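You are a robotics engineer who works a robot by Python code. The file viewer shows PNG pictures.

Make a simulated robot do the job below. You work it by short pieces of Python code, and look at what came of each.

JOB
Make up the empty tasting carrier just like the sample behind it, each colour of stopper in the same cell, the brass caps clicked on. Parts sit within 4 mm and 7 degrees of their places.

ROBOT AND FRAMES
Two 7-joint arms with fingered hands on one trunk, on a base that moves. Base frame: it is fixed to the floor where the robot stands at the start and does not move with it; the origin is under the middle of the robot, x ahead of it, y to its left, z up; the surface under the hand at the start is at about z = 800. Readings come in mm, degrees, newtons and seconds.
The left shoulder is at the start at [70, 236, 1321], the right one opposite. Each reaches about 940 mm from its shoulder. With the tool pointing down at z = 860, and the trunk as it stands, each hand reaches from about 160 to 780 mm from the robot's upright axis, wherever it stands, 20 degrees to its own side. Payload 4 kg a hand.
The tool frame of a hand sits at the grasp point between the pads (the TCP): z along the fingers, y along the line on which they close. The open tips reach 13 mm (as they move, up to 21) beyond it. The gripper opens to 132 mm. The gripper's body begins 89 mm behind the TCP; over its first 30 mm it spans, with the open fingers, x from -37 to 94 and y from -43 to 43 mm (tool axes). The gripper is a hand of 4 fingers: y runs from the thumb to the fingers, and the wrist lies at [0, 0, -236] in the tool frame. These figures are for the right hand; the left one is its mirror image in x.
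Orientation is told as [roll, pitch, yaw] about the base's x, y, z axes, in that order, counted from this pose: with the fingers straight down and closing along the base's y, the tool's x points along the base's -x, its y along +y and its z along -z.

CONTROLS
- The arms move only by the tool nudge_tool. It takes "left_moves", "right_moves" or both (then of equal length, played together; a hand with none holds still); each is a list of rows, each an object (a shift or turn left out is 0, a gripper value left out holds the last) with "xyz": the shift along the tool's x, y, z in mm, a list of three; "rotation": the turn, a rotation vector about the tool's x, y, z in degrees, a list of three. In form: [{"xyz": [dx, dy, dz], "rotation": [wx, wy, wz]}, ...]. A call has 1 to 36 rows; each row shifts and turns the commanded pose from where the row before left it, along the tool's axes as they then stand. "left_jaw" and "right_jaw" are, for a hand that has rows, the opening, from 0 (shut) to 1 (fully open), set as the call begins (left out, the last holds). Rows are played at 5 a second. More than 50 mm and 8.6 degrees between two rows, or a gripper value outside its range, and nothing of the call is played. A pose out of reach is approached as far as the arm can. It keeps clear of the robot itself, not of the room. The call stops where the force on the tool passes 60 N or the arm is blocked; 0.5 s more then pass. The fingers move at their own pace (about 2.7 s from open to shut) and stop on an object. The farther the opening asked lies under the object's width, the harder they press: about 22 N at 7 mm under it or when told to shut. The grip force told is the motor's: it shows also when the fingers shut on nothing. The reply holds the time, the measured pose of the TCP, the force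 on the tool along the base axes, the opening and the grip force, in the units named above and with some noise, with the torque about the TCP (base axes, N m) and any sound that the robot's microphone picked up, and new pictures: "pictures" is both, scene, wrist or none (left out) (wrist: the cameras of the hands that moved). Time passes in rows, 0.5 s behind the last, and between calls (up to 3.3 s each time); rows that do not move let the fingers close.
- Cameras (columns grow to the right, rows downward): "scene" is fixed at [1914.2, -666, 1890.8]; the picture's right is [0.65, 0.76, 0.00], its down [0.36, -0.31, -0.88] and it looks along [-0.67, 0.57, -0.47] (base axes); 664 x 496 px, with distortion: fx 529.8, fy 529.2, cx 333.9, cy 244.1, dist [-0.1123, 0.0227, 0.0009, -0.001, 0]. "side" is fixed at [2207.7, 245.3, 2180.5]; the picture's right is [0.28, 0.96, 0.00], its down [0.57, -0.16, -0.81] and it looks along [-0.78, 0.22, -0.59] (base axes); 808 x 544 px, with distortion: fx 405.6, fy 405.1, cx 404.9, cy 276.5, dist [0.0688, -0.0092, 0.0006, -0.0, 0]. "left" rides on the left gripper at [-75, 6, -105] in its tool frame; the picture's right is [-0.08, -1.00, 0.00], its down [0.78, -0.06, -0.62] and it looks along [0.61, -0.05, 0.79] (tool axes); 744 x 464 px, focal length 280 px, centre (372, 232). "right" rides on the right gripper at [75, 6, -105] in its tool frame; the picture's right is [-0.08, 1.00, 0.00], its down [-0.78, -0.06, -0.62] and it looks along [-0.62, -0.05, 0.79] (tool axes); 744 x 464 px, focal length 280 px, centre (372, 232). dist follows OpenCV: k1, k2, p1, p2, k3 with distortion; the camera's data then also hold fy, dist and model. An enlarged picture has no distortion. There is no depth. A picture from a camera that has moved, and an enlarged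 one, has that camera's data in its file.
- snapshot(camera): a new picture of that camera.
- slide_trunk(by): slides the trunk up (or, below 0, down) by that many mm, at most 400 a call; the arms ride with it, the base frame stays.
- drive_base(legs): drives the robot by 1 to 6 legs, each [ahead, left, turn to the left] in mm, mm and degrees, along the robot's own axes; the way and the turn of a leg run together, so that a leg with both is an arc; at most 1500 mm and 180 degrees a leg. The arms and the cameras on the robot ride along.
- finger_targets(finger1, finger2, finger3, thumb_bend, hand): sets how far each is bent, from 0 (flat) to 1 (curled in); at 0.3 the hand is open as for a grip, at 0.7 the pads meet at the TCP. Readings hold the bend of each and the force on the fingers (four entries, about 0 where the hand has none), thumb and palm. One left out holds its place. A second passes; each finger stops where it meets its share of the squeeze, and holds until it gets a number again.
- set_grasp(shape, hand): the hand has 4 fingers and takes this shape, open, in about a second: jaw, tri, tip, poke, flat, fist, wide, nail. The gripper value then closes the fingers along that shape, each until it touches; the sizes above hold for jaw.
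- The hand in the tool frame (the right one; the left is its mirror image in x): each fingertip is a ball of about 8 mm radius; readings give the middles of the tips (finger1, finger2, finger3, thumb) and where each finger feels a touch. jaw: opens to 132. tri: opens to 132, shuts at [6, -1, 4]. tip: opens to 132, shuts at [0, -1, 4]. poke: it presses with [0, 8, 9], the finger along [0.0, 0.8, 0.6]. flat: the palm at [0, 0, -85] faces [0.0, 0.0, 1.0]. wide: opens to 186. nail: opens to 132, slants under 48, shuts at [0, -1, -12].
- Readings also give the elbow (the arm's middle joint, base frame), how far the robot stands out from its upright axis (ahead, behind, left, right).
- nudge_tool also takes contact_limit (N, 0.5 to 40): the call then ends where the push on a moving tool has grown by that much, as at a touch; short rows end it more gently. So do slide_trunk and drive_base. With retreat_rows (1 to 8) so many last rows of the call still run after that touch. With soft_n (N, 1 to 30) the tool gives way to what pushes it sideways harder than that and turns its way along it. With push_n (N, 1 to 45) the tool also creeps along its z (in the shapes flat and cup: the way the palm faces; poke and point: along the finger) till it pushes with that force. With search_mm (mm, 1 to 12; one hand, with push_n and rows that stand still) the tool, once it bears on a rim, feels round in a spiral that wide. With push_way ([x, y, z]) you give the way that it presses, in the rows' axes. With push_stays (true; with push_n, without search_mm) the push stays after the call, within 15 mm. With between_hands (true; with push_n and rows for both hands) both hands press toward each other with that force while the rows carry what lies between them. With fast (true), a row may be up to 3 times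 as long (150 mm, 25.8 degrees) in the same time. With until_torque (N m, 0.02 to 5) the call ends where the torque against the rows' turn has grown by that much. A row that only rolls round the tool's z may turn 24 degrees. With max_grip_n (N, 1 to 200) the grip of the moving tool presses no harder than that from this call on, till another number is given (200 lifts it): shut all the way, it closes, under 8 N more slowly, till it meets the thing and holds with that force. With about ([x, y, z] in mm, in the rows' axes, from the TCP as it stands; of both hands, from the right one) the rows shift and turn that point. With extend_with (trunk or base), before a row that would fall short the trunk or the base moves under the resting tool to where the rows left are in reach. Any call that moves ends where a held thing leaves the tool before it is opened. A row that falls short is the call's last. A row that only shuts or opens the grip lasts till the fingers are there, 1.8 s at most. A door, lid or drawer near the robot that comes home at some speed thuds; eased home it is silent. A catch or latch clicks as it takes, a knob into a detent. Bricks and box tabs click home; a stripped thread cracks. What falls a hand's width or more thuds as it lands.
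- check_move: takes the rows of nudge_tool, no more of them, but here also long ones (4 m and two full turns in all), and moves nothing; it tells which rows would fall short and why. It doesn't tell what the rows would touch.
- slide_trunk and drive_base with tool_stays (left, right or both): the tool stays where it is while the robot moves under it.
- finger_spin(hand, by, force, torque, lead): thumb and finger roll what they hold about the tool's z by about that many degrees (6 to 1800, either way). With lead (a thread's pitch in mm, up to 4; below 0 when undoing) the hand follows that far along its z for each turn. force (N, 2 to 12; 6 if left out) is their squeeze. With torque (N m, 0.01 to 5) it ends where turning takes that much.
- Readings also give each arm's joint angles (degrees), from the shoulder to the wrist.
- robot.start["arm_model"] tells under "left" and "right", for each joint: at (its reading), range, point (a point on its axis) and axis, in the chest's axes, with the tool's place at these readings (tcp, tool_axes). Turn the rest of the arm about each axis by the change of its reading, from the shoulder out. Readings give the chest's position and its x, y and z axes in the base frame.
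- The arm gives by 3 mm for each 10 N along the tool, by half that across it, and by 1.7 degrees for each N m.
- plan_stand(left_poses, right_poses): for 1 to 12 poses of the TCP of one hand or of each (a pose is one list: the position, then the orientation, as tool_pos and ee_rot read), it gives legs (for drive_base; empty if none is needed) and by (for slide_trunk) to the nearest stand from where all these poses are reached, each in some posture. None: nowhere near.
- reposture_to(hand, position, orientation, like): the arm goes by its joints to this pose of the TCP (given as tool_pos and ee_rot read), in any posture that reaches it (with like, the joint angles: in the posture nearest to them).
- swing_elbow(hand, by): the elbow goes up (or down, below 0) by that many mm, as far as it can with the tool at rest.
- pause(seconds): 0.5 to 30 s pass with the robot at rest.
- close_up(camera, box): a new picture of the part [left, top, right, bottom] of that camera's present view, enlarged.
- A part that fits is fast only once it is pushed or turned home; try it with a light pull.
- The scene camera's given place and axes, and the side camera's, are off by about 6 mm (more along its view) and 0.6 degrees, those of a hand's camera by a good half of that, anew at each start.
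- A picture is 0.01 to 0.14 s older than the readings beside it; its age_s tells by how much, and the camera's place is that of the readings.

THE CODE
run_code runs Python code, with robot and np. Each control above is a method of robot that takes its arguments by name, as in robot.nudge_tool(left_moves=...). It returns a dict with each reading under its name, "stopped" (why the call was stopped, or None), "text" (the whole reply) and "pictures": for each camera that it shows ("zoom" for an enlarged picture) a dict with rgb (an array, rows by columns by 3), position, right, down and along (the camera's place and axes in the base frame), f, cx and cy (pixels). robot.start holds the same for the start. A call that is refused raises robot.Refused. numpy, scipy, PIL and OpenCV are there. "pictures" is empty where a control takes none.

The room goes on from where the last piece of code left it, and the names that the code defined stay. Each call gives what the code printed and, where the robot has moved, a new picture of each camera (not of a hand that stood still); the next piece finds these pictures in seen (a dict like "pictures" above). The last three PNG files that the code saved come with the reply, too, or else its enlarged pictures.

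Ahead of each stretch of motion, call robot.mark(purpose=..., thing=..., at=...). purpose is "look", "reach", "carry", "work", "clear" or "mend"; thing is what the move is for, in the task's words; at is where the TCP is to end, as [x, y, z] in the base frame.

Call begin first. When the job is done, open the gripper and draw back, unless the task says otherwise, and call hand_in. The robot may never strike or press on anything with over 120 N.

Request:
begin()

```text
The code runs in /workdir/runs/start0.
t: 0.0
left_tool_pos: [538.9, 190.8, 1063.2]
left_ee_rot: [0.0, 0.2, 0.1]
left_contact_force: [0.5, 0.6, -0.4]
left_torque: [0.02, -0.02, 0.0]
left_grip_width: 132.0
left_grasp_force: 0.2
left_shape: jaw
left_bend: [0.3, 0.3, 0.3, 0.3]
left_finger forces: [0.1, 0.1, 0.0, 0.0, 0.0, 0.0]
left_fingertips: [[-23.1, 74.4, 5.0], [-0.1, 74.6, 5.0], [23.0, 74.5, 4.7], [-0.3, -75.9, 3.3]]
left_joint angles: [117.2, 32.9, -119.2, 101.9, -72.0, 19.2, -113.8]
left_elbow: [347.6, 399.7, 1445.3]
right_tool_pos: [553.7, -306.1, 1119.8]
right_ee_rot: [0.0, 0.0, 0.0]
right_contact_force: [-0.1, -0.8, 0.5]
right_torque: [-0.01, -0.04, -0.02]
right_grip_width: 131.9
right_grasp_force: 0.1
right_shape: jaw
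right_bend: [0.3, 0.3, 0.3, 0.3]
right_finger forces: [0.0, 0.1, 0.2, 0.0, 0.0, 0.1]
right_fingertips: [[22.8, 74.1, 5.0], [-0.2, 74.3, 4.9], [-23.0, 74.2, 5.0], [-0.3, -74.9, 3.6]]
right_joint angles: [-42.3, 145.3, 34.3, 99.1, -60.5, 33.2, 54.2]
right_elbow: [287.5, -419.1, 1521.1]
trunk travel left (down, up): [-800.0, 140.0]
robot x, y, heading: [1.6, -0.2, -0.1]
stands out: [639.0, 288.0, 481.0, 503.0]
chest position: [5.3, -0.1, 1320.1]
chest axes: [[1.0, 0.0, -0.0038], [0.0, 1.0, 0.0003], [0.0038, -0.0003, 1.0]]
at 0 s; pictures: scene, right, left, side
```

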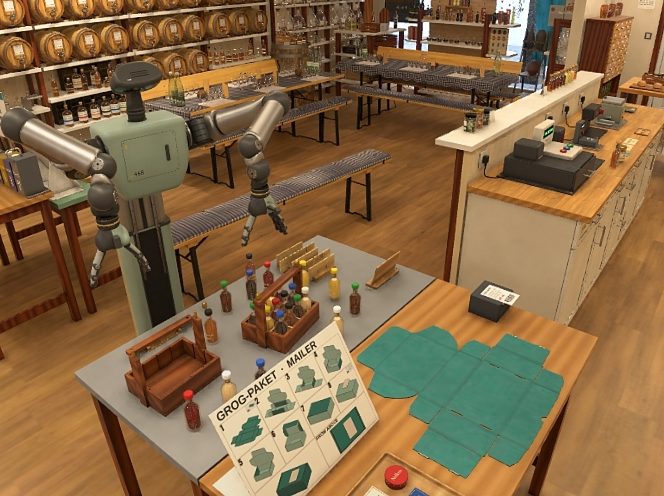

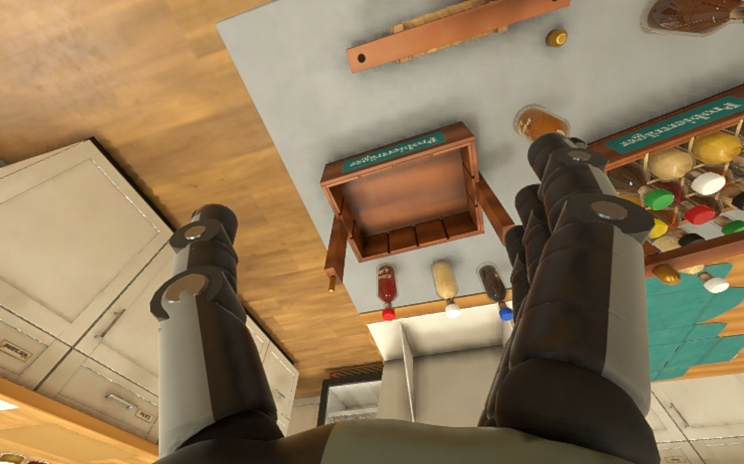

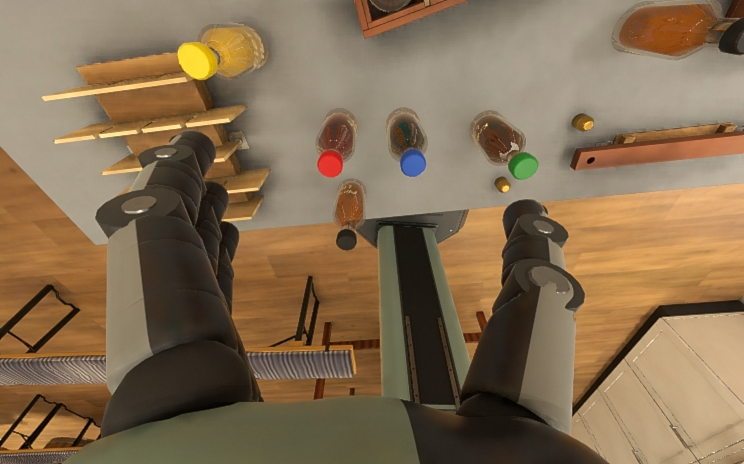

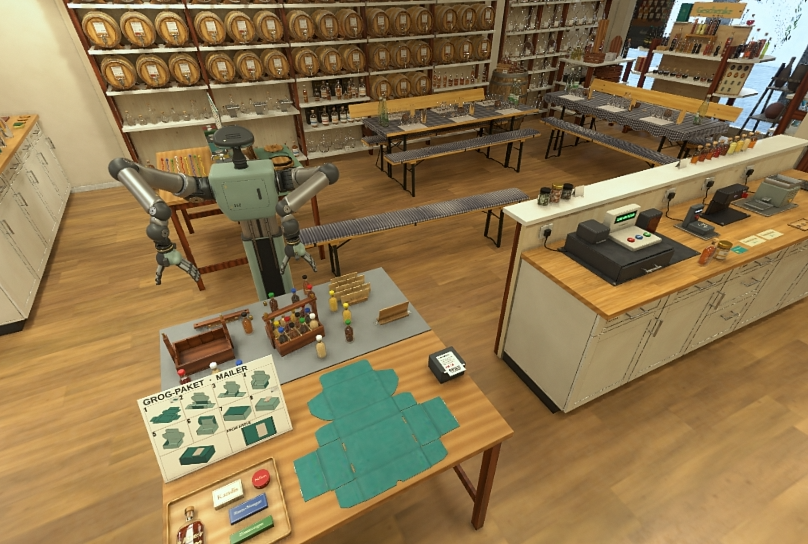

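```python
import numpy as np, cv2, json
from PIL import Image
print(robot.start.keys())
print(robot.start['pictures'].keys())
for k,v in robot.start['pictures'].items():
    print(k,{a:b for a,b in v.items() if a!='rgb'})
def save(p,name):
    Image.fromarray(p['rgb']).save(name)
Z={}
r=robot.close_up(camera='scene',box=[110,280,270,440]); Z['s1']=r['pictures']['zoom']; print(r['text'])
r=robot.close_up(camera='scene',box=[210,235,370,370]); Z['s2']=r['pictures']['zoom']
r=robot.close_up(camera='side',box=[160,265,420,395]); Z['d1']=r['pictures']['zoom']
print({a:b for a,b in Z['s1'].items() if a!='rgb'}, Z['s1']['rgb'].shape)
```

```text
dict_keys(['stopped', 'text', 't', 'left_tool_pos', 'left_ee_rot', 'left_contact_force', 'left_torque', 'left_grip_width', 'left_grasp_force', 'left_shape', 'left_bend', 'left_finger forces', 'left_fingertips', 'left_joint angles', 'left_elbow', 'right_tool_pos', 'right_ee_rot', 'right_contact_force', 'right_torque', 'right_grip_width', 'right_grasp_force', 'right_shape', 'right_bend', 'right_finger forces', 'right_fingertips', 'right_joint angles', 'right_elbow', 'trunk travel left (down, up)', 'robot x, y, heading', 'stands out', 'chest position', 'chest axes', 'pictures', 'arm_model'])
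dict_keys(['scene', 'right', 'left', 'side'])
scene {'position': array([1914.2, -666. , 1890.8]), 'right': array([0.6506, 0.7595, 0.    ]), 'down': array([ 0.3581, -0.3068, -0.8818]), 'along': array([-0.6697,  0.5737, -0.4716]), 'f': 529.8, 'cx': 333.9, 'cy': 244.1, 'fy': 529.2, 'dist': array([-0.1123,  0.0227,  0.0009, -0.001 ,  0.    ]), 'model': 'radial', 'age_s': 0.114}
right {'position': array([ 480. , -301. , 1224.1]), 'right': array([7.80e-02, 9.97e-01, 2.00e-04]), 'down': array([ 0.7858, -0.0616,  0.6153]), 'along': array([ 0.6135, -0.0479, -0.7883]), 'f': 280.2, 'cx': 372.0, 'cy': 232.0, 'age_s': 0.107}
left {'position': array([ 612.7,  197.5, 1165.7]), 'right': array([ 0.077 , -0.997 , -0.0012]), 'down': array([-0.7838, -0.0613,  0.618 ]), 'along': array([-0.6163, -0.0466, -0.7862]), 'f': 280.2, 'cx': 372.0, 'cy': 232.0, 'age_s': 0.121}
side {'position': array([2207.7,  245.3, 2180.5]), 'right': array([0.2761, 0.9611, 0.    ]), 'down': array([ 0.5652, -0.1624, -0.8088]), 'along': array([-0.7774,  0.2234, -0.588 ]), 'f': 405.6, 'cx': 404.9, 'cy': 276.5, 'fy': 405.1, 'dist': array([ 0.0688, -0.0092,  0.0006, -0.    ,  0.    ]), 'model': 'radial', 'age_s': 0.096}
2.99 times; it has an f, cx and cy of its own
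{'position': array([1914.2, -666. , 1890.8]), 'right': array([0.6506, 0.7595, 0.    ]), 'down': array([ 0.3581, -0.3068, -0.8818]), 'along': array([-0.6697,  0.5737, -0.4716]), 'f': 1581.8, 'cx': 773.0, 'cy': -107.6, 'age_s': 0.114} (498, 664, 3)
at 0 s; pictures: 002_zoom.png, 003_zoom.png, 004_zoom.png
```

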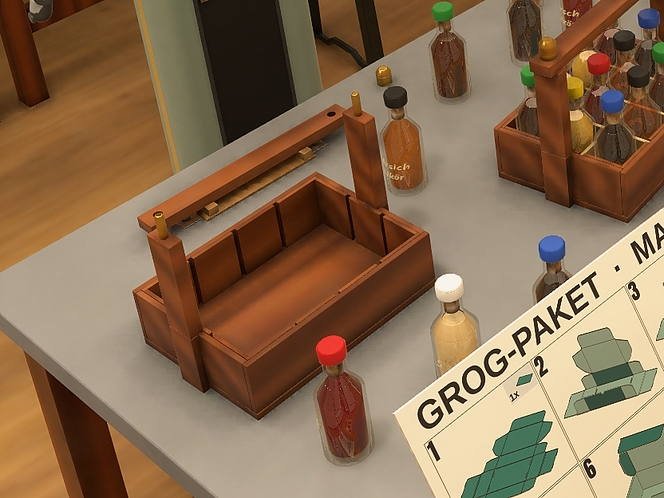

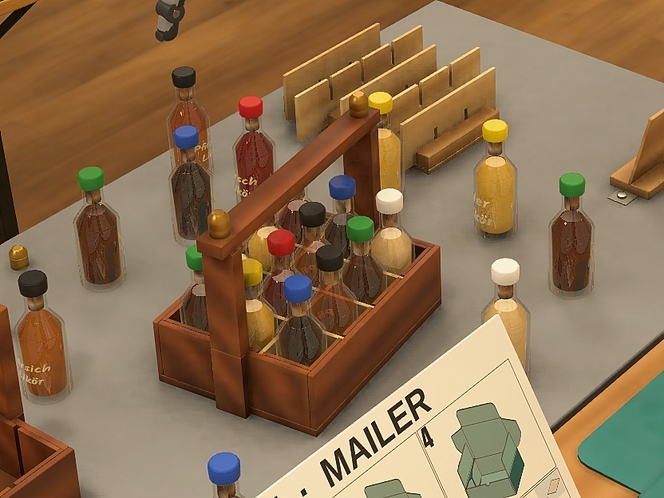

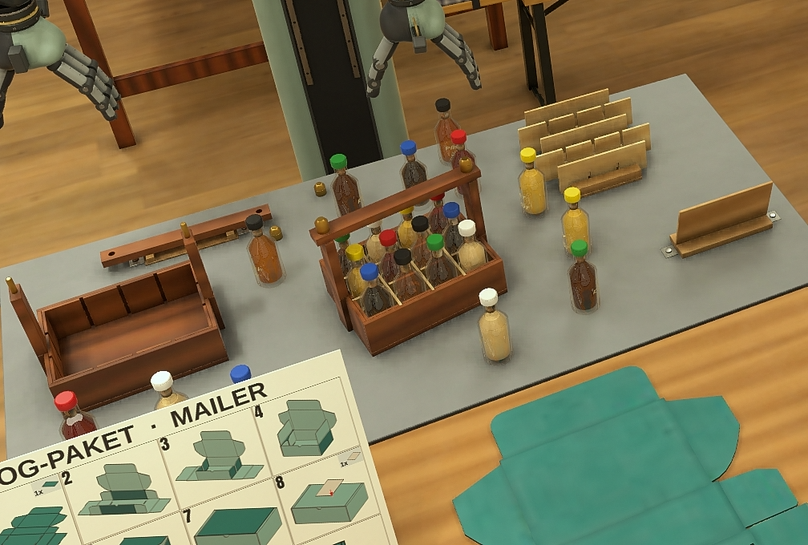

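```python
def zoom(cam,box,key=None):
    r=robot.close_up(camera=cam,box=box); p=r['pictures']['zoom']
    if key: Z[key]=p
    print(key,r['text'],{a:b for a,b in p.items() if a in('f','cx','cy')},p['rgb'].shape)
    return p
zoom('scene',[265,232,345,292],'s3')
zoom('side',[320,265,420,332],'d2')
zoom('left',[30,20,290,240],'l1')
```

```text
s3 8.27 times; it has an f, cx and cy of its own {'f': 4380.3, 'cx': 571.5, 'cy': 100.4} (498, 664, 3)
d2 8.10 times; it has an f, cx and cy of its own {'f': 3285.7, 'cx': 685.6, 'cy': 94.4} (545, 808, 3)
l1 2.11 times; it has an f, cx and cy of its own {'f': 591.0, 'cx': 784.6, 'cy': 447.1} (464, 744, 3)
at 0 s; pictures: 005_zoom.png, 006_zoom.png, 007_zoom.png
```

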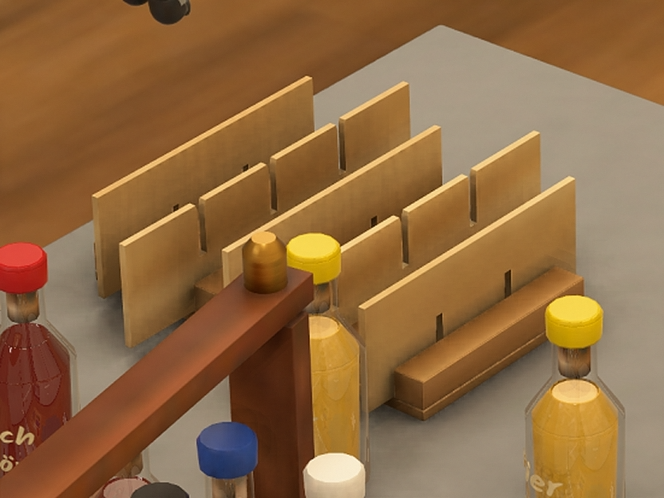

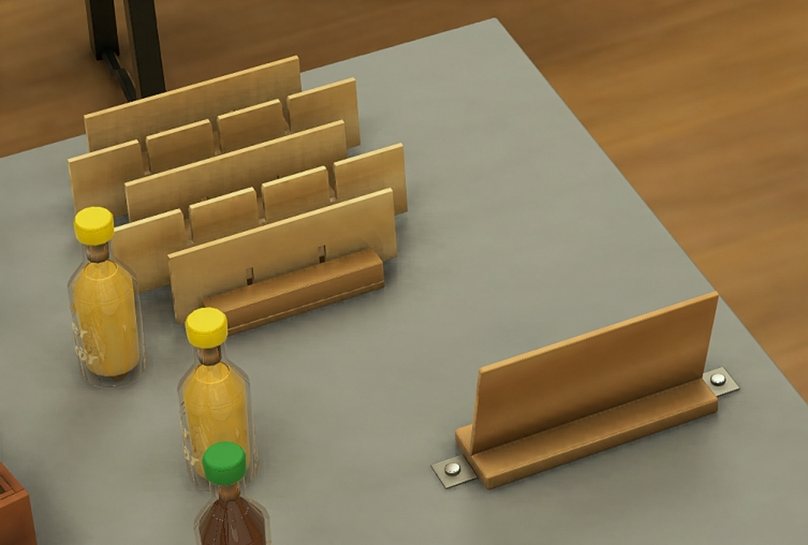

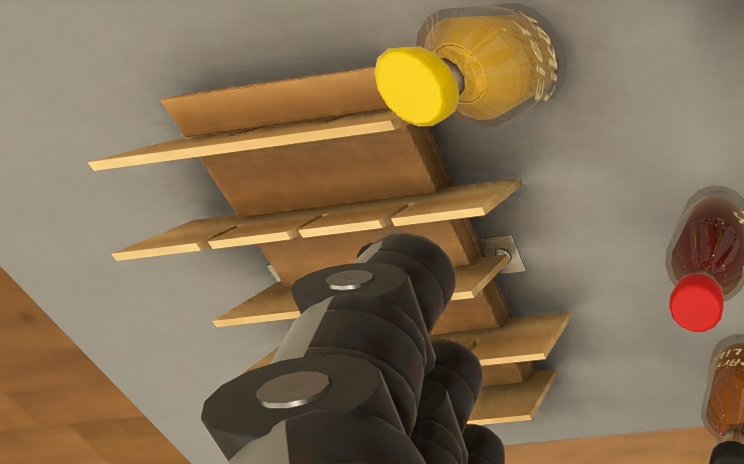

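```python
zoom('scene',[235,275,335,355],'s4')
zoom('side',[250,295,340,360],'d3')
zoom('right',[560,70,744,310],'r1')
```

```text
s4 6.15 times; it has an f, cx and cy of its own {'f': 3259.2, 'cx': 634.9, 'cy': -190.4} (498, 664, 3)
d3 8.39 times; it has an f, cx and cy of its own {'f': 3404.8, 'cx': 1318.9, 'cy': -153.5} (545, 808, 3)
r1 1.93 times; it has an f, cx and cy of its own {'f': 541.7, 'cx': 24.8, 'cy': 313.2} (464, 744, 3)
at 0 s; pictures: 008_zoom.png, 009_zoom.png, 010_zoom.png
```

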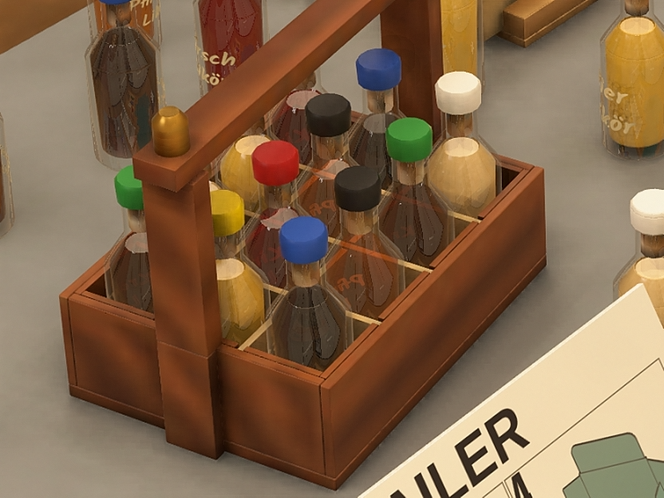

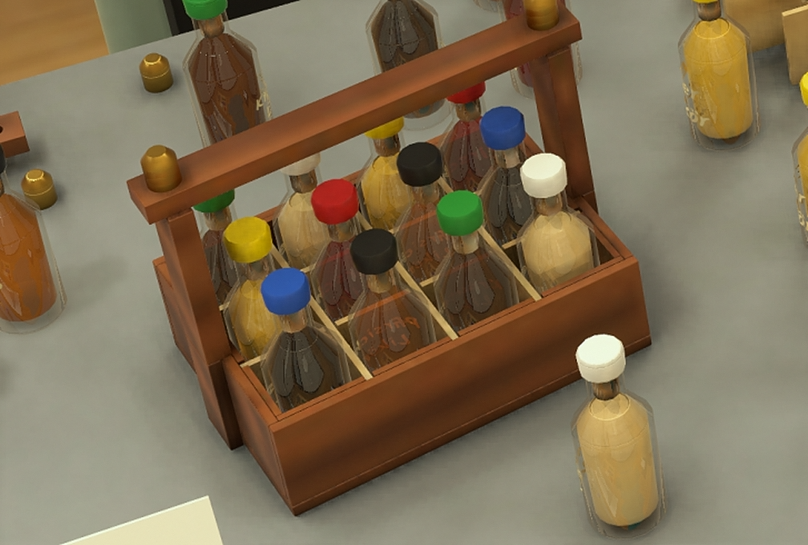

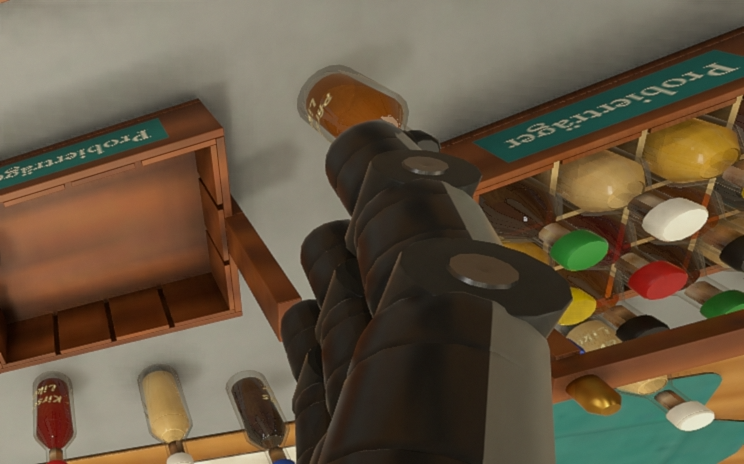

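```python
zoom('right',[300,100,540,310],'r2')
zoom('right',[330,0,600,100],'r3')
zoom('left',[460,80,744,220],'l2')
```

```text
r2 2.21 times; it has an f, cx and cy of its own {'f': 619.1, 'cx': 265.9, 'cy': 291.7} (464, 744, 3)
r3 2.76 times; it has an f, cx and cy of its own {'f': 772.1, 'cx': 115.7, 'cy': 639.3} (464, 744, 3)
l2 2.62 times; it has an f, cx and cy of its own {'f': 734.1, 'cx': -230.5, 'cy': 446.8} (464, 744, 3)
at 0 s; pictures: 011_zoom.png, 012_zoom.png, 013_zoom.png
```

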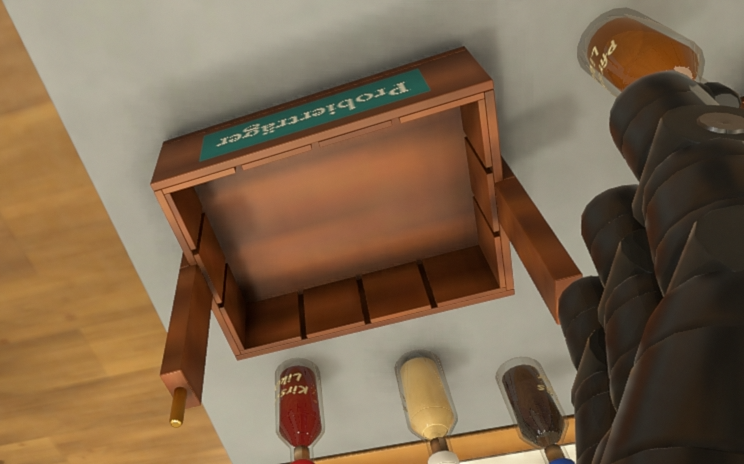

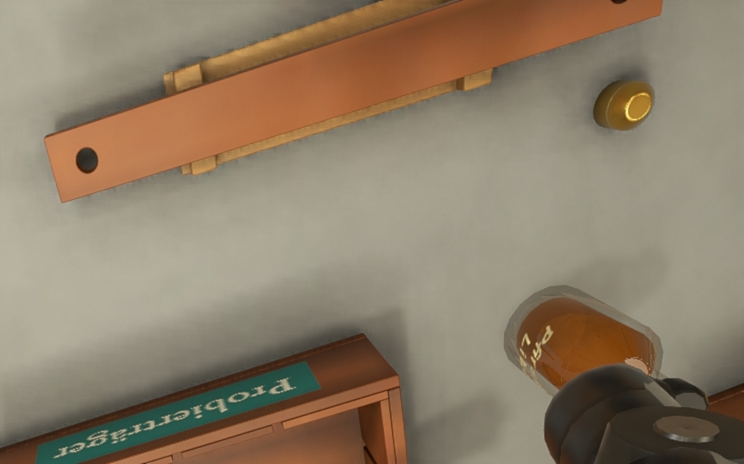

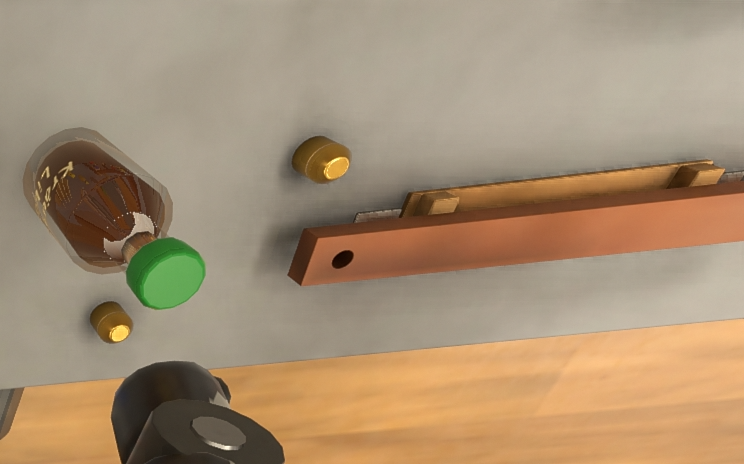

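```python
S=robot.start['pictures']
def ray(p,u,v):
    if 'dist' in p and p.get('dist') is not None:
        K=np.array([[p['f'],0,p['cx']],[0,p.get('fy',p['f']),p['cy']],[0,0,1]])
        x,y=cv2.undistortPoints(np.array([[[u,v]]],float),K,np.array(p['dist']))[0,0]
    else:
        x=(u-p['cx'])/p['f']; y=(v-p['cy'])/p['f']
    d=np.array(p['along'])+x*np.array(p['right'])+y*np.array(p['down'])
    return np.array(p['position'],float), d/np.linalg.norm(d)
def onz(p,u,v,z):
    o,d=ray(p,u,v); return o+d*(z-o[2])/d[2]
def tri(*obs):
    A=np.zeros((3,3));b=np.zeros(3);R=[]
    for p,u,v in obs:
        o,d=ray(p,u,v);M=np.eye(3)-np.outer(d,d);A+=M;b+=M@o;R.append((o,M))
    X=np.linalg.solve(A,b)
    return X,[np.linalg.norm(M@(X-o)) for o,M in R]
def proj(p,X):
    X=np.atleast_2d(np.array(X,float))-np.array(p['position'])
    c=np.stack([X@np.array(p['right']),X@np.array(p['down']),X@np.array(p['along'])],1)
    if 'dist' in p and p.get('dist') is not None:
        K=np.array([[p['f'],0,p['cx']],[0,p.get('fy',p['f']),p['cy']],[0,0,1]])
        return cv2.projectPoints(c,np.zeros(3),np.zeros(3),K,np.array(p['dist']))[0][:,0]
    return np.stack([p['cx']+p['f']*c[:,0]/c[:,2],p['cy']+p['f']*c[:,1]/c[:,2]],1)
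np.set_printoptions(precision=1,suppress=True,linewidth=160)
print('green', tri((Z['s2'],91,173),(Z['d1'],338,158),(S['left'],524,166)))
print('blue', tri((Z['s2'],186,132),(Z['d1'],408,145),(S['left'],413,162)))
print('red', tri((Z['s2'],251,102),(Z['d1'],458,134),(S['left'],330,164)))
print('black', tri((Z['s2'],183,72),(Z['d1'],442,102),(S['left'],346,241)))
print('yel', tri((Z['s2'],380,98),(Z['d1'],528,152),(S['left'],195,61)))
print('cap1', tri((Z['r3'],639,106),(Z['l2'],337,168)))
print('hole', tri((Z['r3'],619,-3),(Z['l2'],342,259)))
print('pinR', tri((Z['r2'],176,423),(Z['s1'],158,214),(Z['d1'],9,279)))
print(json.dumps(robot.start['arm_model'],default=lambda o:np.array(o).tolist()))
```

```text
green (array([507.8,  46.1, 924. ]), [np.float64(2.6921442725692346), np.float64(2.8555027855388633), np.float64(3.9548851260396423)])
blue (array([505.8, 152.1, 926.5]), [np.float64(2.8320280454800426), np.float64(2.895589070729249), np.float64(2.5983299504573023)])
red (array([499.6, 229.9, 927.6]), [np.float64(1.1244763440177246), np.float64(3.643817524312862), np.float64(2.8770408738855986)])
black (array([405.3, 212.6, 927. ]), [np.float64(2.66272806783256), np.float64(4.318489000110493), np.float64(4.336822112337753)])
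yel (array([572.9, 331.9, 924.1]), [np.float64(1.6875785471167293), np.float64(3.3278699955435527), np.float64(4.899220336710406)])
cap1 (array([522.7, -75. , 814.7]), [np.float64(1.0220391921989584), np.float64(1.0220391921990162)])
hole (array([483. , -98. , 820.3]), [np.float64(0.3094870689855505), np.float64(0.3094870689856701)])
pinR (array([ 744.8, -368.6,  995.7]), [np.float64(3.751117158735978), np.float64(0.42679961975063363), np.float64(3.880664821360773)])
{"left": {"at": [117.24, 32.94, -119.24, 101.93, -71.95, 19.22, -113.78], "range": [[-66.0, 170.0], [-23.0, 147.0], [-147.0, 147.0], [2.0, 144.0], [-84.0, 84.0], [-115.0, 115.0], [-172.0, 172.0]], "point": [[64.9, 162.6, 0.5], [64.9, 235.9, 0.5], [142.5, 292.5, 40.8], [343.9, 401.8, 128.1], [505.0, 181.5, 57.4], [529.1, 191.9, -16.5], [529.4, 191.9, -71.5]], "axis": [[0.0, -1.0, 0.0003], [-0.4611, 0.0002, 0.8873], [-0.7447, -0.5439, -0.3869], [0.1667, 0.4097, -0.8969], [-0.8621, -0.3808, -0.3342], [-0.4032, 0.9151, -0.0024], [-0.0059, 0.0, 1.0]], "slides": [false, false, false, false, false, false, false], "tcp": [530.5, 191.9, -252.9], "tool_axes": [[-1.0, -0.0001, -0.0059], [-0.0001, 1.0, 0.0], [0.0059, 0.0, -1.0]]}, "right": {"at": [-42.28, 145.26, 34.29, 99.11, -60.45, 33.23, 54.19], "range": [[-66.0, 170.0], [-23.0, 147.0], [-147.0, 147.0], [2.0, 144.0], [-84.0, 84.0], [-115.0, 115.0], [-172.0, 172.0]], "point": [[64.9, -161.9, 0.6], [64.9, -235.2, 0.6], [122.3, -294.5, 64.2], [282.1, -418.5, 202.7], [508.1, -280.6, 105.8], [543.4, -305.8, 40.4], [543.8, -305.8, -14.6]], "axis": [[0.0, -1.0, 0.0003], [-0.7425, 0.0002, 0.6698], [0.5504, -0.5697, 0.6103], [-0.1029, 0.6791, 0.7268], [0.6746, -0.4893, 0.5527], [0.5852, 0.8109, 0.0036], [0.0068, -0.0004, -1.0]], "slides": [false, false, false, false, false,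 false, false], "tcp": [545.0, -305.9, -196.0], "tool_axes": [[-1.0, 0.0002, -0.0068], [0.0002, 1.0, -0.0004], [0.0068, -0.0004, -1.0]]}}
at 0 s; pictures: none, as the robot has not moved
```

```python
import time
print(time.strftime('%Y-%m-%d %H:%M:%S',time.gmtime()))
def mosaic(cam,box,k):
    # undistorted mosaic, k times enlarged, of box in camera's picture
    W,H={'scene':(664,496),'side':(808,544),'left':(744,464),'right':(744,464)}[cam]
    tw,th=W/k,H/k
    xs=np.arange(box[0],box[2],tw*0.85); ys=np.arange(box[1],box[3],th*0.85)
    tiles=[]
    for y in ys:
        for x in xs:
            x0=min(x,W-tw);y0=min(y,H-th)
            b=[int(x0),int(y0),int(x0+tw),int(y0+th)]
            tiles.append(robot.close_up(camera=cam,box=b)['pictures']['zoom'])
    F=S[cam]['f']*k
    lo=np.min([[(-t['cx'])/t['f'],(-t['cy'])/t['f']] for t in tiles],0)
    hi=np.max([[(W-t['cx'])/t['f'],(t['rgb'].shape[0]-t['cy'])/t['f']] for t in tiles],0)
    sz=np.ceil((hi-lo)*F).astype(int); c=-lo*F
    acc=np.zeros((sz[1],sz[0],3),np.float32); w=np.zeros((sz[1],sz[0]),np.float32)
    for t in tiles:
        s=F/t['f']; M=np.array([[s,0,c[0]-s*t['cx']+0.5*s-0.5],[0,s,c[1]-s*t['cy']+0.5*s-0.5]])
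        h_,w_=t['rgb'].shape[:2]
        m=np.minimum.outer(np.minimum(np.arange(h_)+1,h_-np.arange(h_)),np.minimum(np.arange(w_)+1,w_-np.arange(w_))).astype(np.float32)
        mm=cv2.warpAffine(m,M,tuple(sz)); im=cv2.warpAffine(t['rgb'].astype(np.float32),M,tuple(sz),flags=cv2.INTER_CUBIC,borderMode=cv2.BORDER_REPLICATE)
        acc+=im*mm[...,None]; w+=mm
    out={k_:np.mean([t[k_] for t in tiles],0) for k_ in('position','right','down','along')}
    out.update(rgb=np.clip(acc/np.maximum(w,1e-6)[...,None],0,255).astype(np.uint8),f=F,cx=c[0],cy=c[1])
    print(cam,len(tiles),out['rgb'].shape)
    return out
M={}
M['scene']=mosaic('scene',[70,190,430,450],6)
M['side']=mosaic('side',[150,240,430,390],6)
M['left']=mosaic('left',[20,0,744,260],3)
M['right']=mosaic('right',[210,0,744,330],3)
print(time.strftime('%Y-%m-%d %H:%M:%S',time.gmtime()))
def view(p,box,name,s=1.0,grid=50,pts=None,lines=None):
    x0,y0,x1,y1=[int(v) for v in box]
    Mx=np.array([[s,0,-s*x0+0.5*s-0.5],[0,s,-s*y0+0.5*s-0.5]])
    im=cv2.warpAffine(p['rgb'],Mx,(int((x1-x0)*s),int((y1-y0)*s)),flags=cv2.INTER_CUBIC if s>=1 else cv2.INTER_AREA).copy()
    if grid:
        for x in range((x0//grid+1)*grid,x1,grid):
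            X=int((x-x0)*s); cv2.line(im,(X,0),(X,8),(0,255,255),1); cv2.putText(im,str(x),(X-14,20),0,0.35,(0,255,255),1)
        for y in range((y0//grid+1)*grid,y1,grid):
            Y=int((y-y0)*s); cv2.line(im,(0,Y),(8,Y),(0,255,255),1); cv2.putText(im,str(y),(10,Y+4),0,0.35,(0,255,255),1)
    if pts is not None:
        for q in proj(p,pts):
            c=((q-[x0,y0])*s-0.5); cv2.circle(im,tuple(int(v*16) for v in c),40,(0,255,255),1,cv2.LINE_AA,4)
    if lines is not None:
        for L in lines:
            q=(proj(p,L)-[x0,y0])*s-0.5
            if np.abs(q).max()<1e5: cv2.polylines(im,[(q*16).astype(np.int32)],False,(0,255,255),1,cv2.LINE_AA,4)
    Image.fromarray(im).save(name)
for k in ['scene','left','right']:
    h,w=M[k]['rgb'].shape[:2]; view(M[k],[0,0,w,h],f'm_{k}.png',s=0.5,grid=200)
```

```text
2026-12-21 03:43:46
scene 16 (1850, 2476, 3)
side 6 (1003, 2150, 3)
left 8 (859, 2173, 3)
right 9 (1251, 1603, 3)
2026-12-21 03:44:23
at 0 s; pictures: m_scene.png, m_left.png, m_right.png
```

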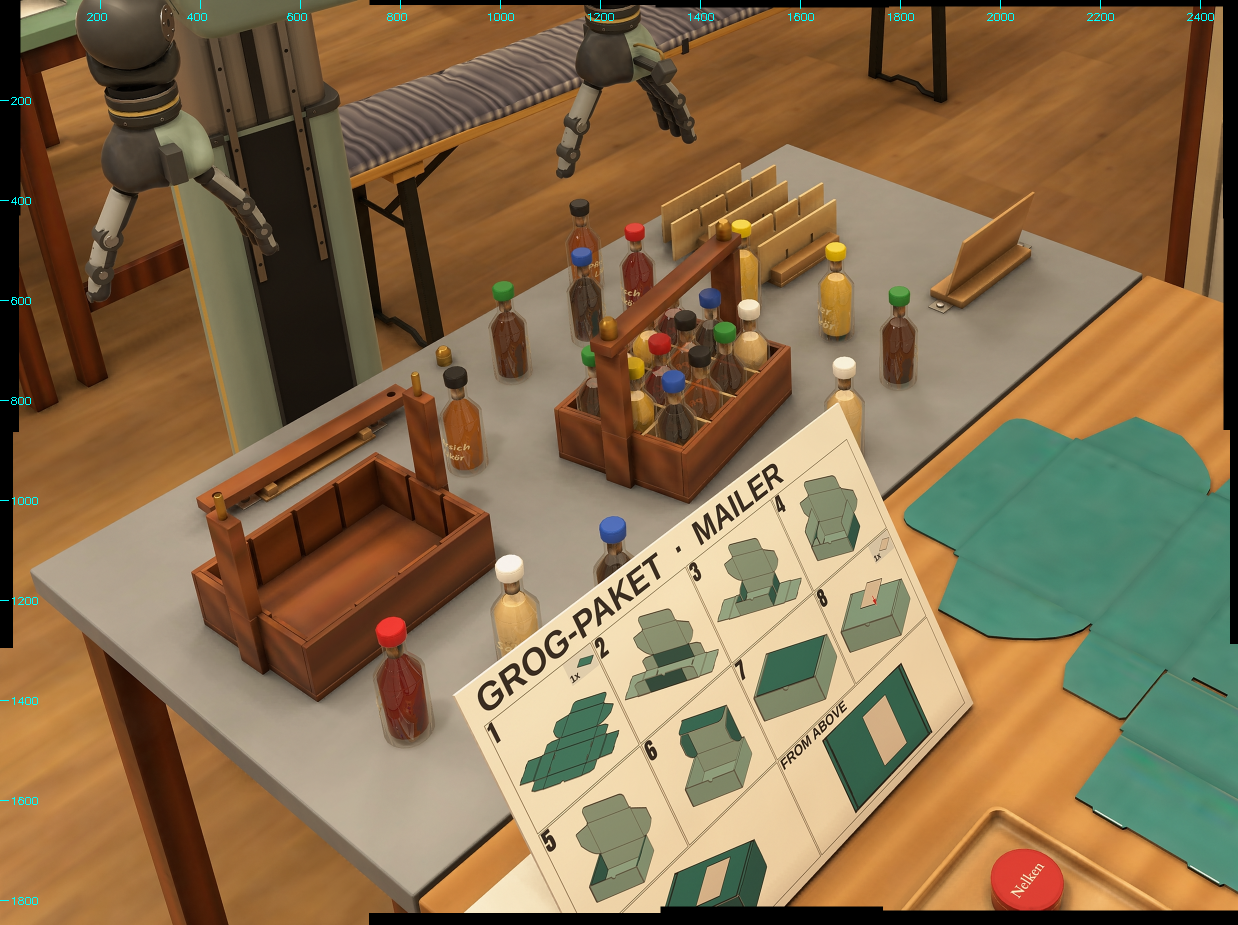

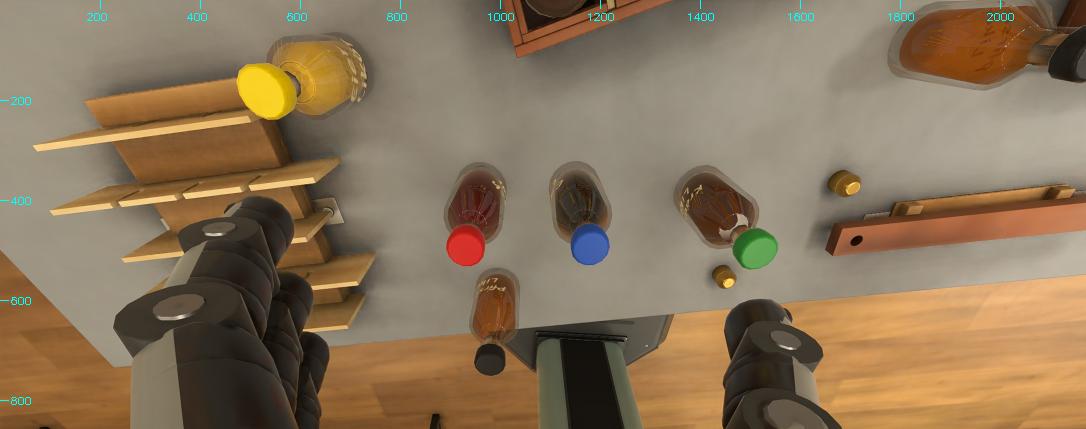

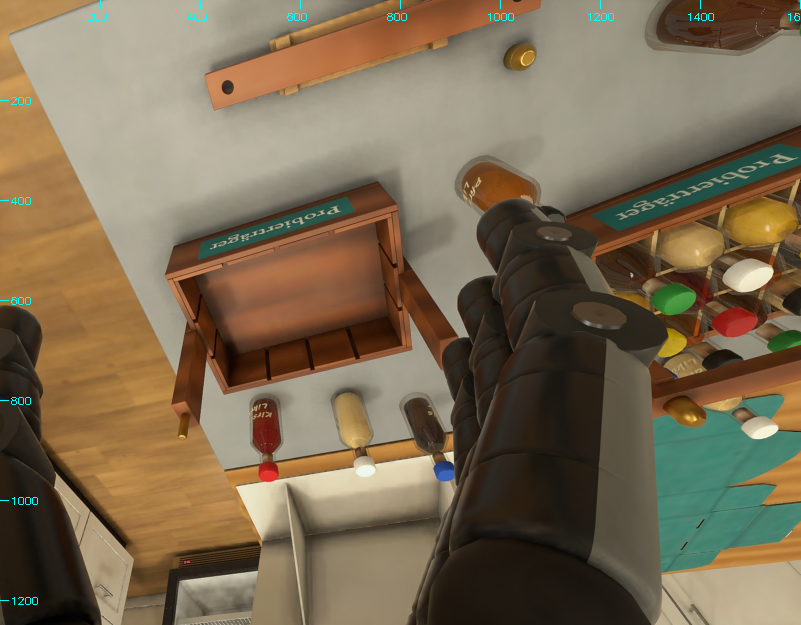

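```python
view(M['scene'],[350,700,1050,1420],'a.png',s=1.5,grid=0)
view(M['right'],[300,340,950,900],'b.png',s=1.6,grid=0)
h,w=M['side']['rgb'].shape[:2]; view(M['side'],[0,0,w,h],'c.png',s=0.6,grid=200)
```

```text
at 0 s; pictures: a.png, b.png, c.png
```

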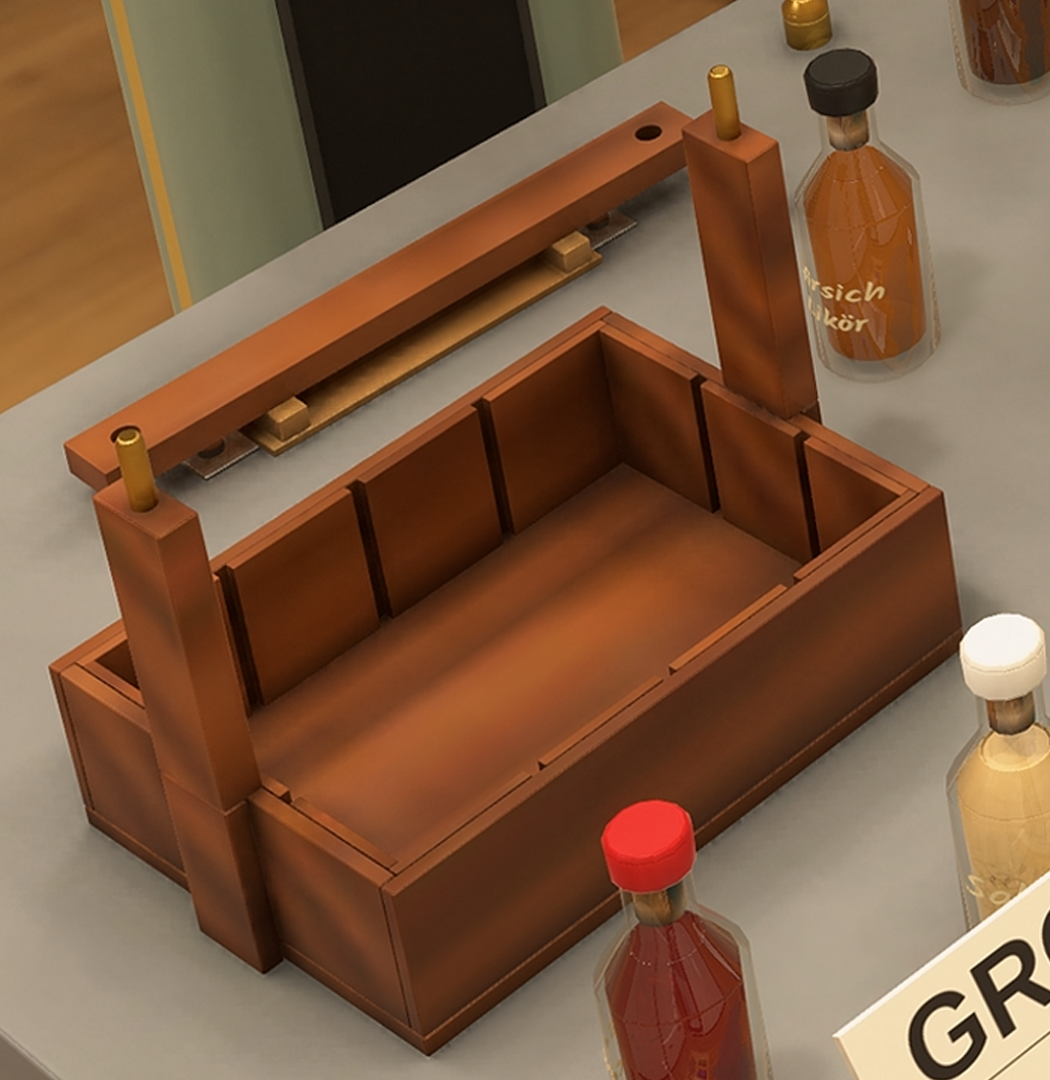

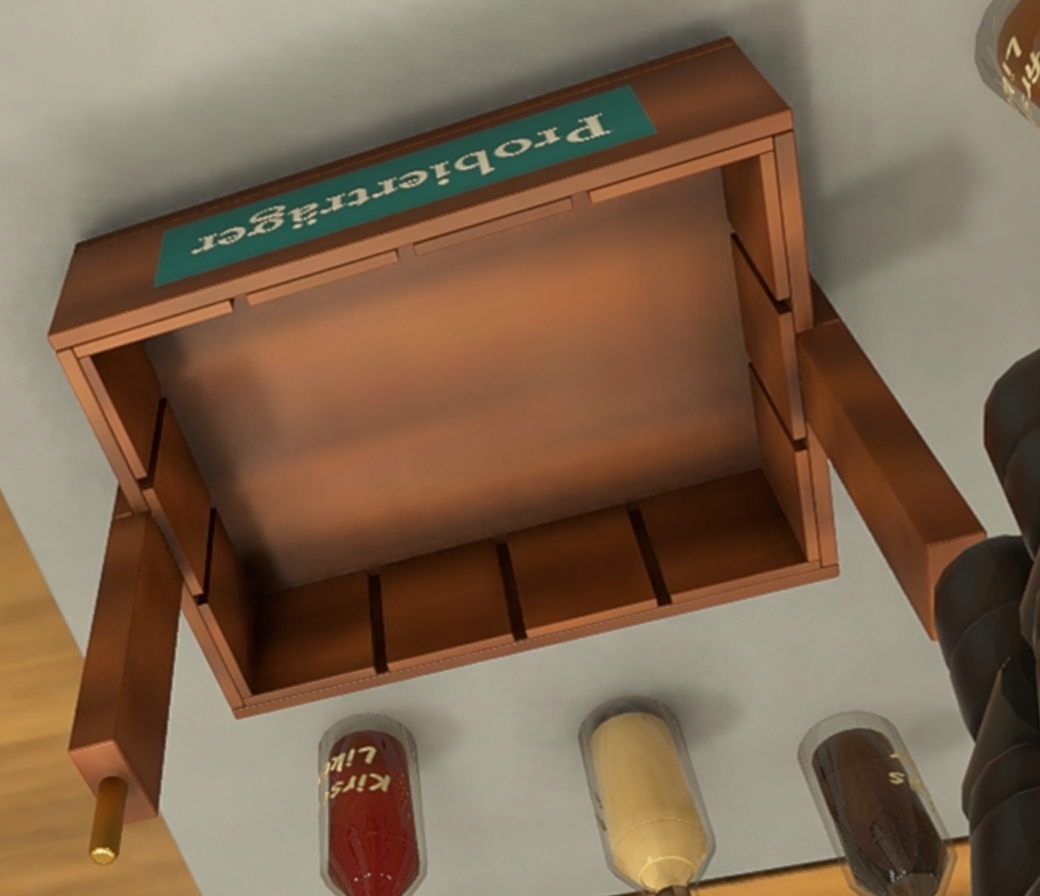

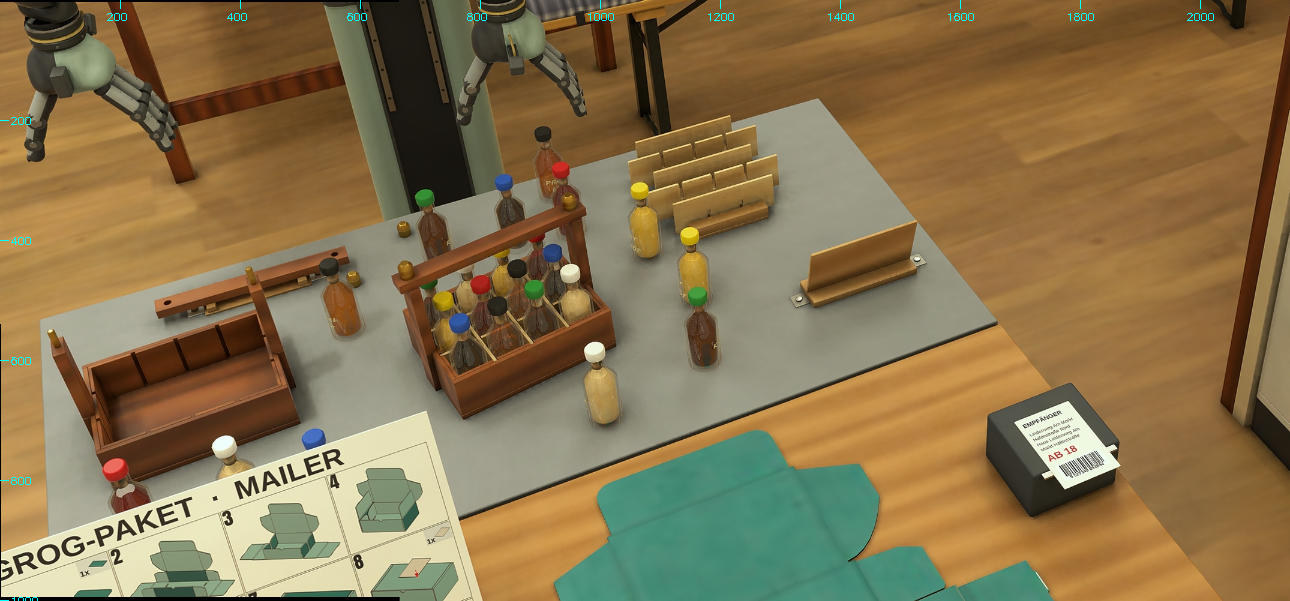

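```python
view(M['scene'],[1290,290,1720,600],'a.png',s=2.5,grid=0)
view(M['side'],[1010,170,1330,450],'b.png',s=3,grid=0)
view(M['left'],[40,80,800,700],'c.png',s=1.5,grid=0)
```

```text
at 0 s; pictures: a.png, b.png, c.png
```

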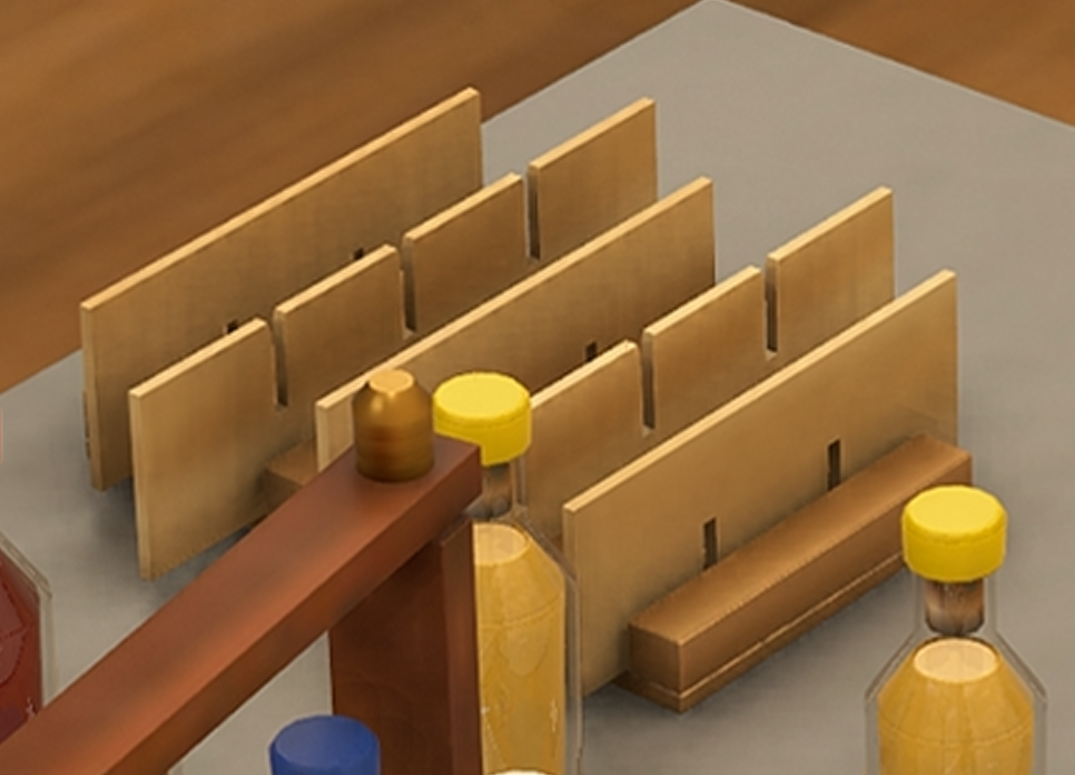

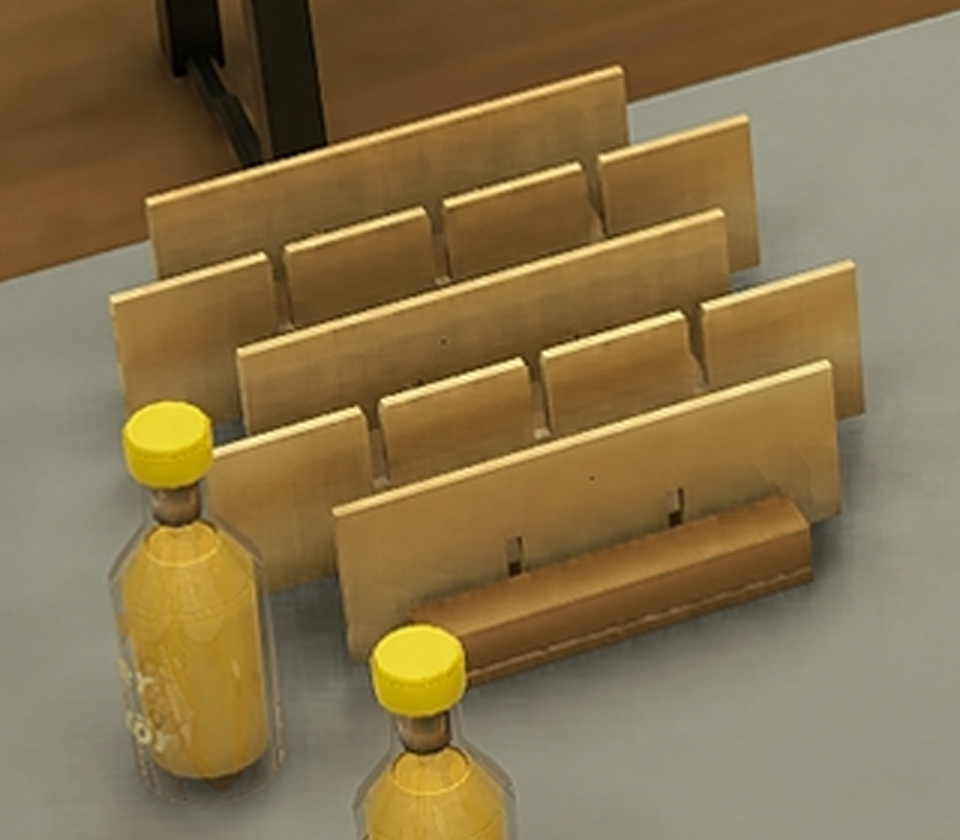

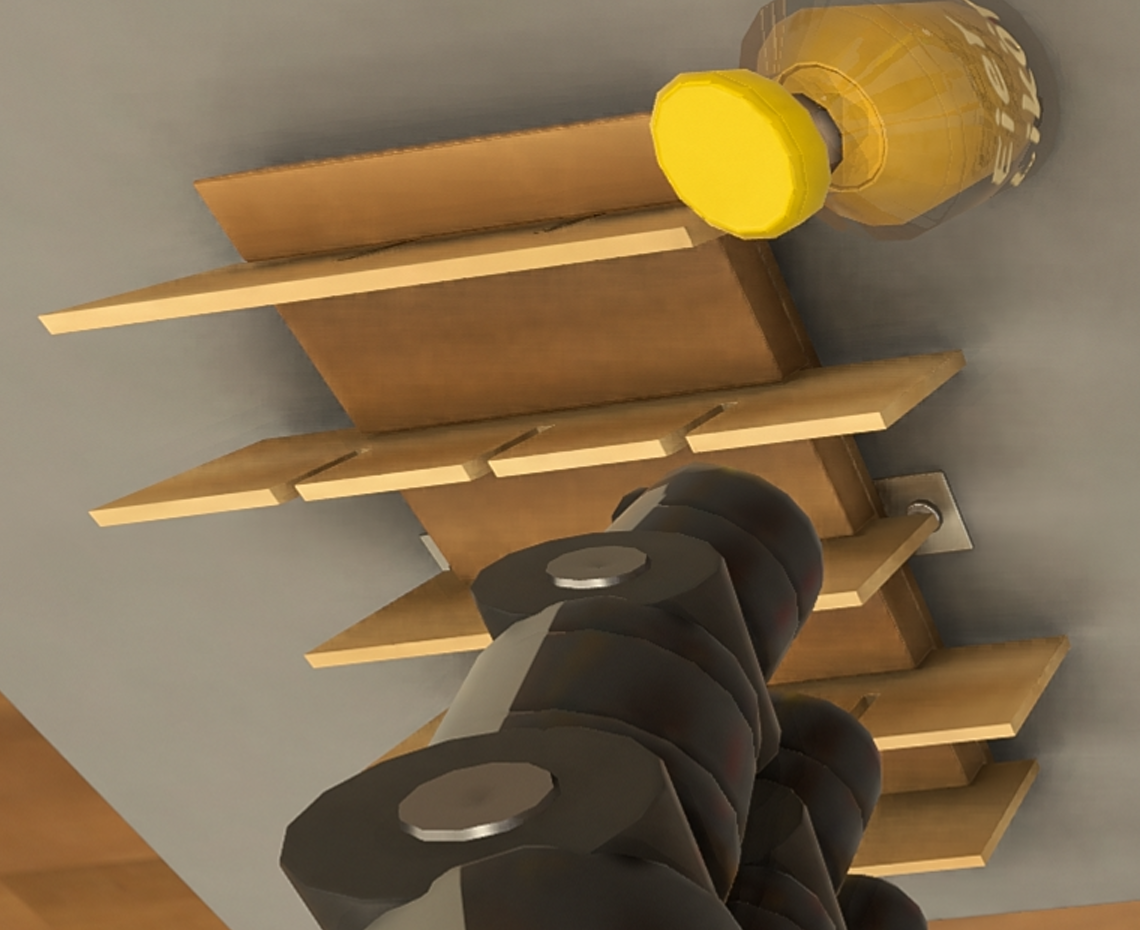

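```python
view(M['side'],[50,360,700,860],'a2.png',s=1.8,grid=0)
view(M['left'],[1350,250,2173,620],'b2.png',s=1.5,grid=0)
view(M['right'],[0,0,1150,260],'c2.png',s=1.2,grid=0)
```

```text
at 0 s; pictures: a2.png, b2.png, c2.png
```

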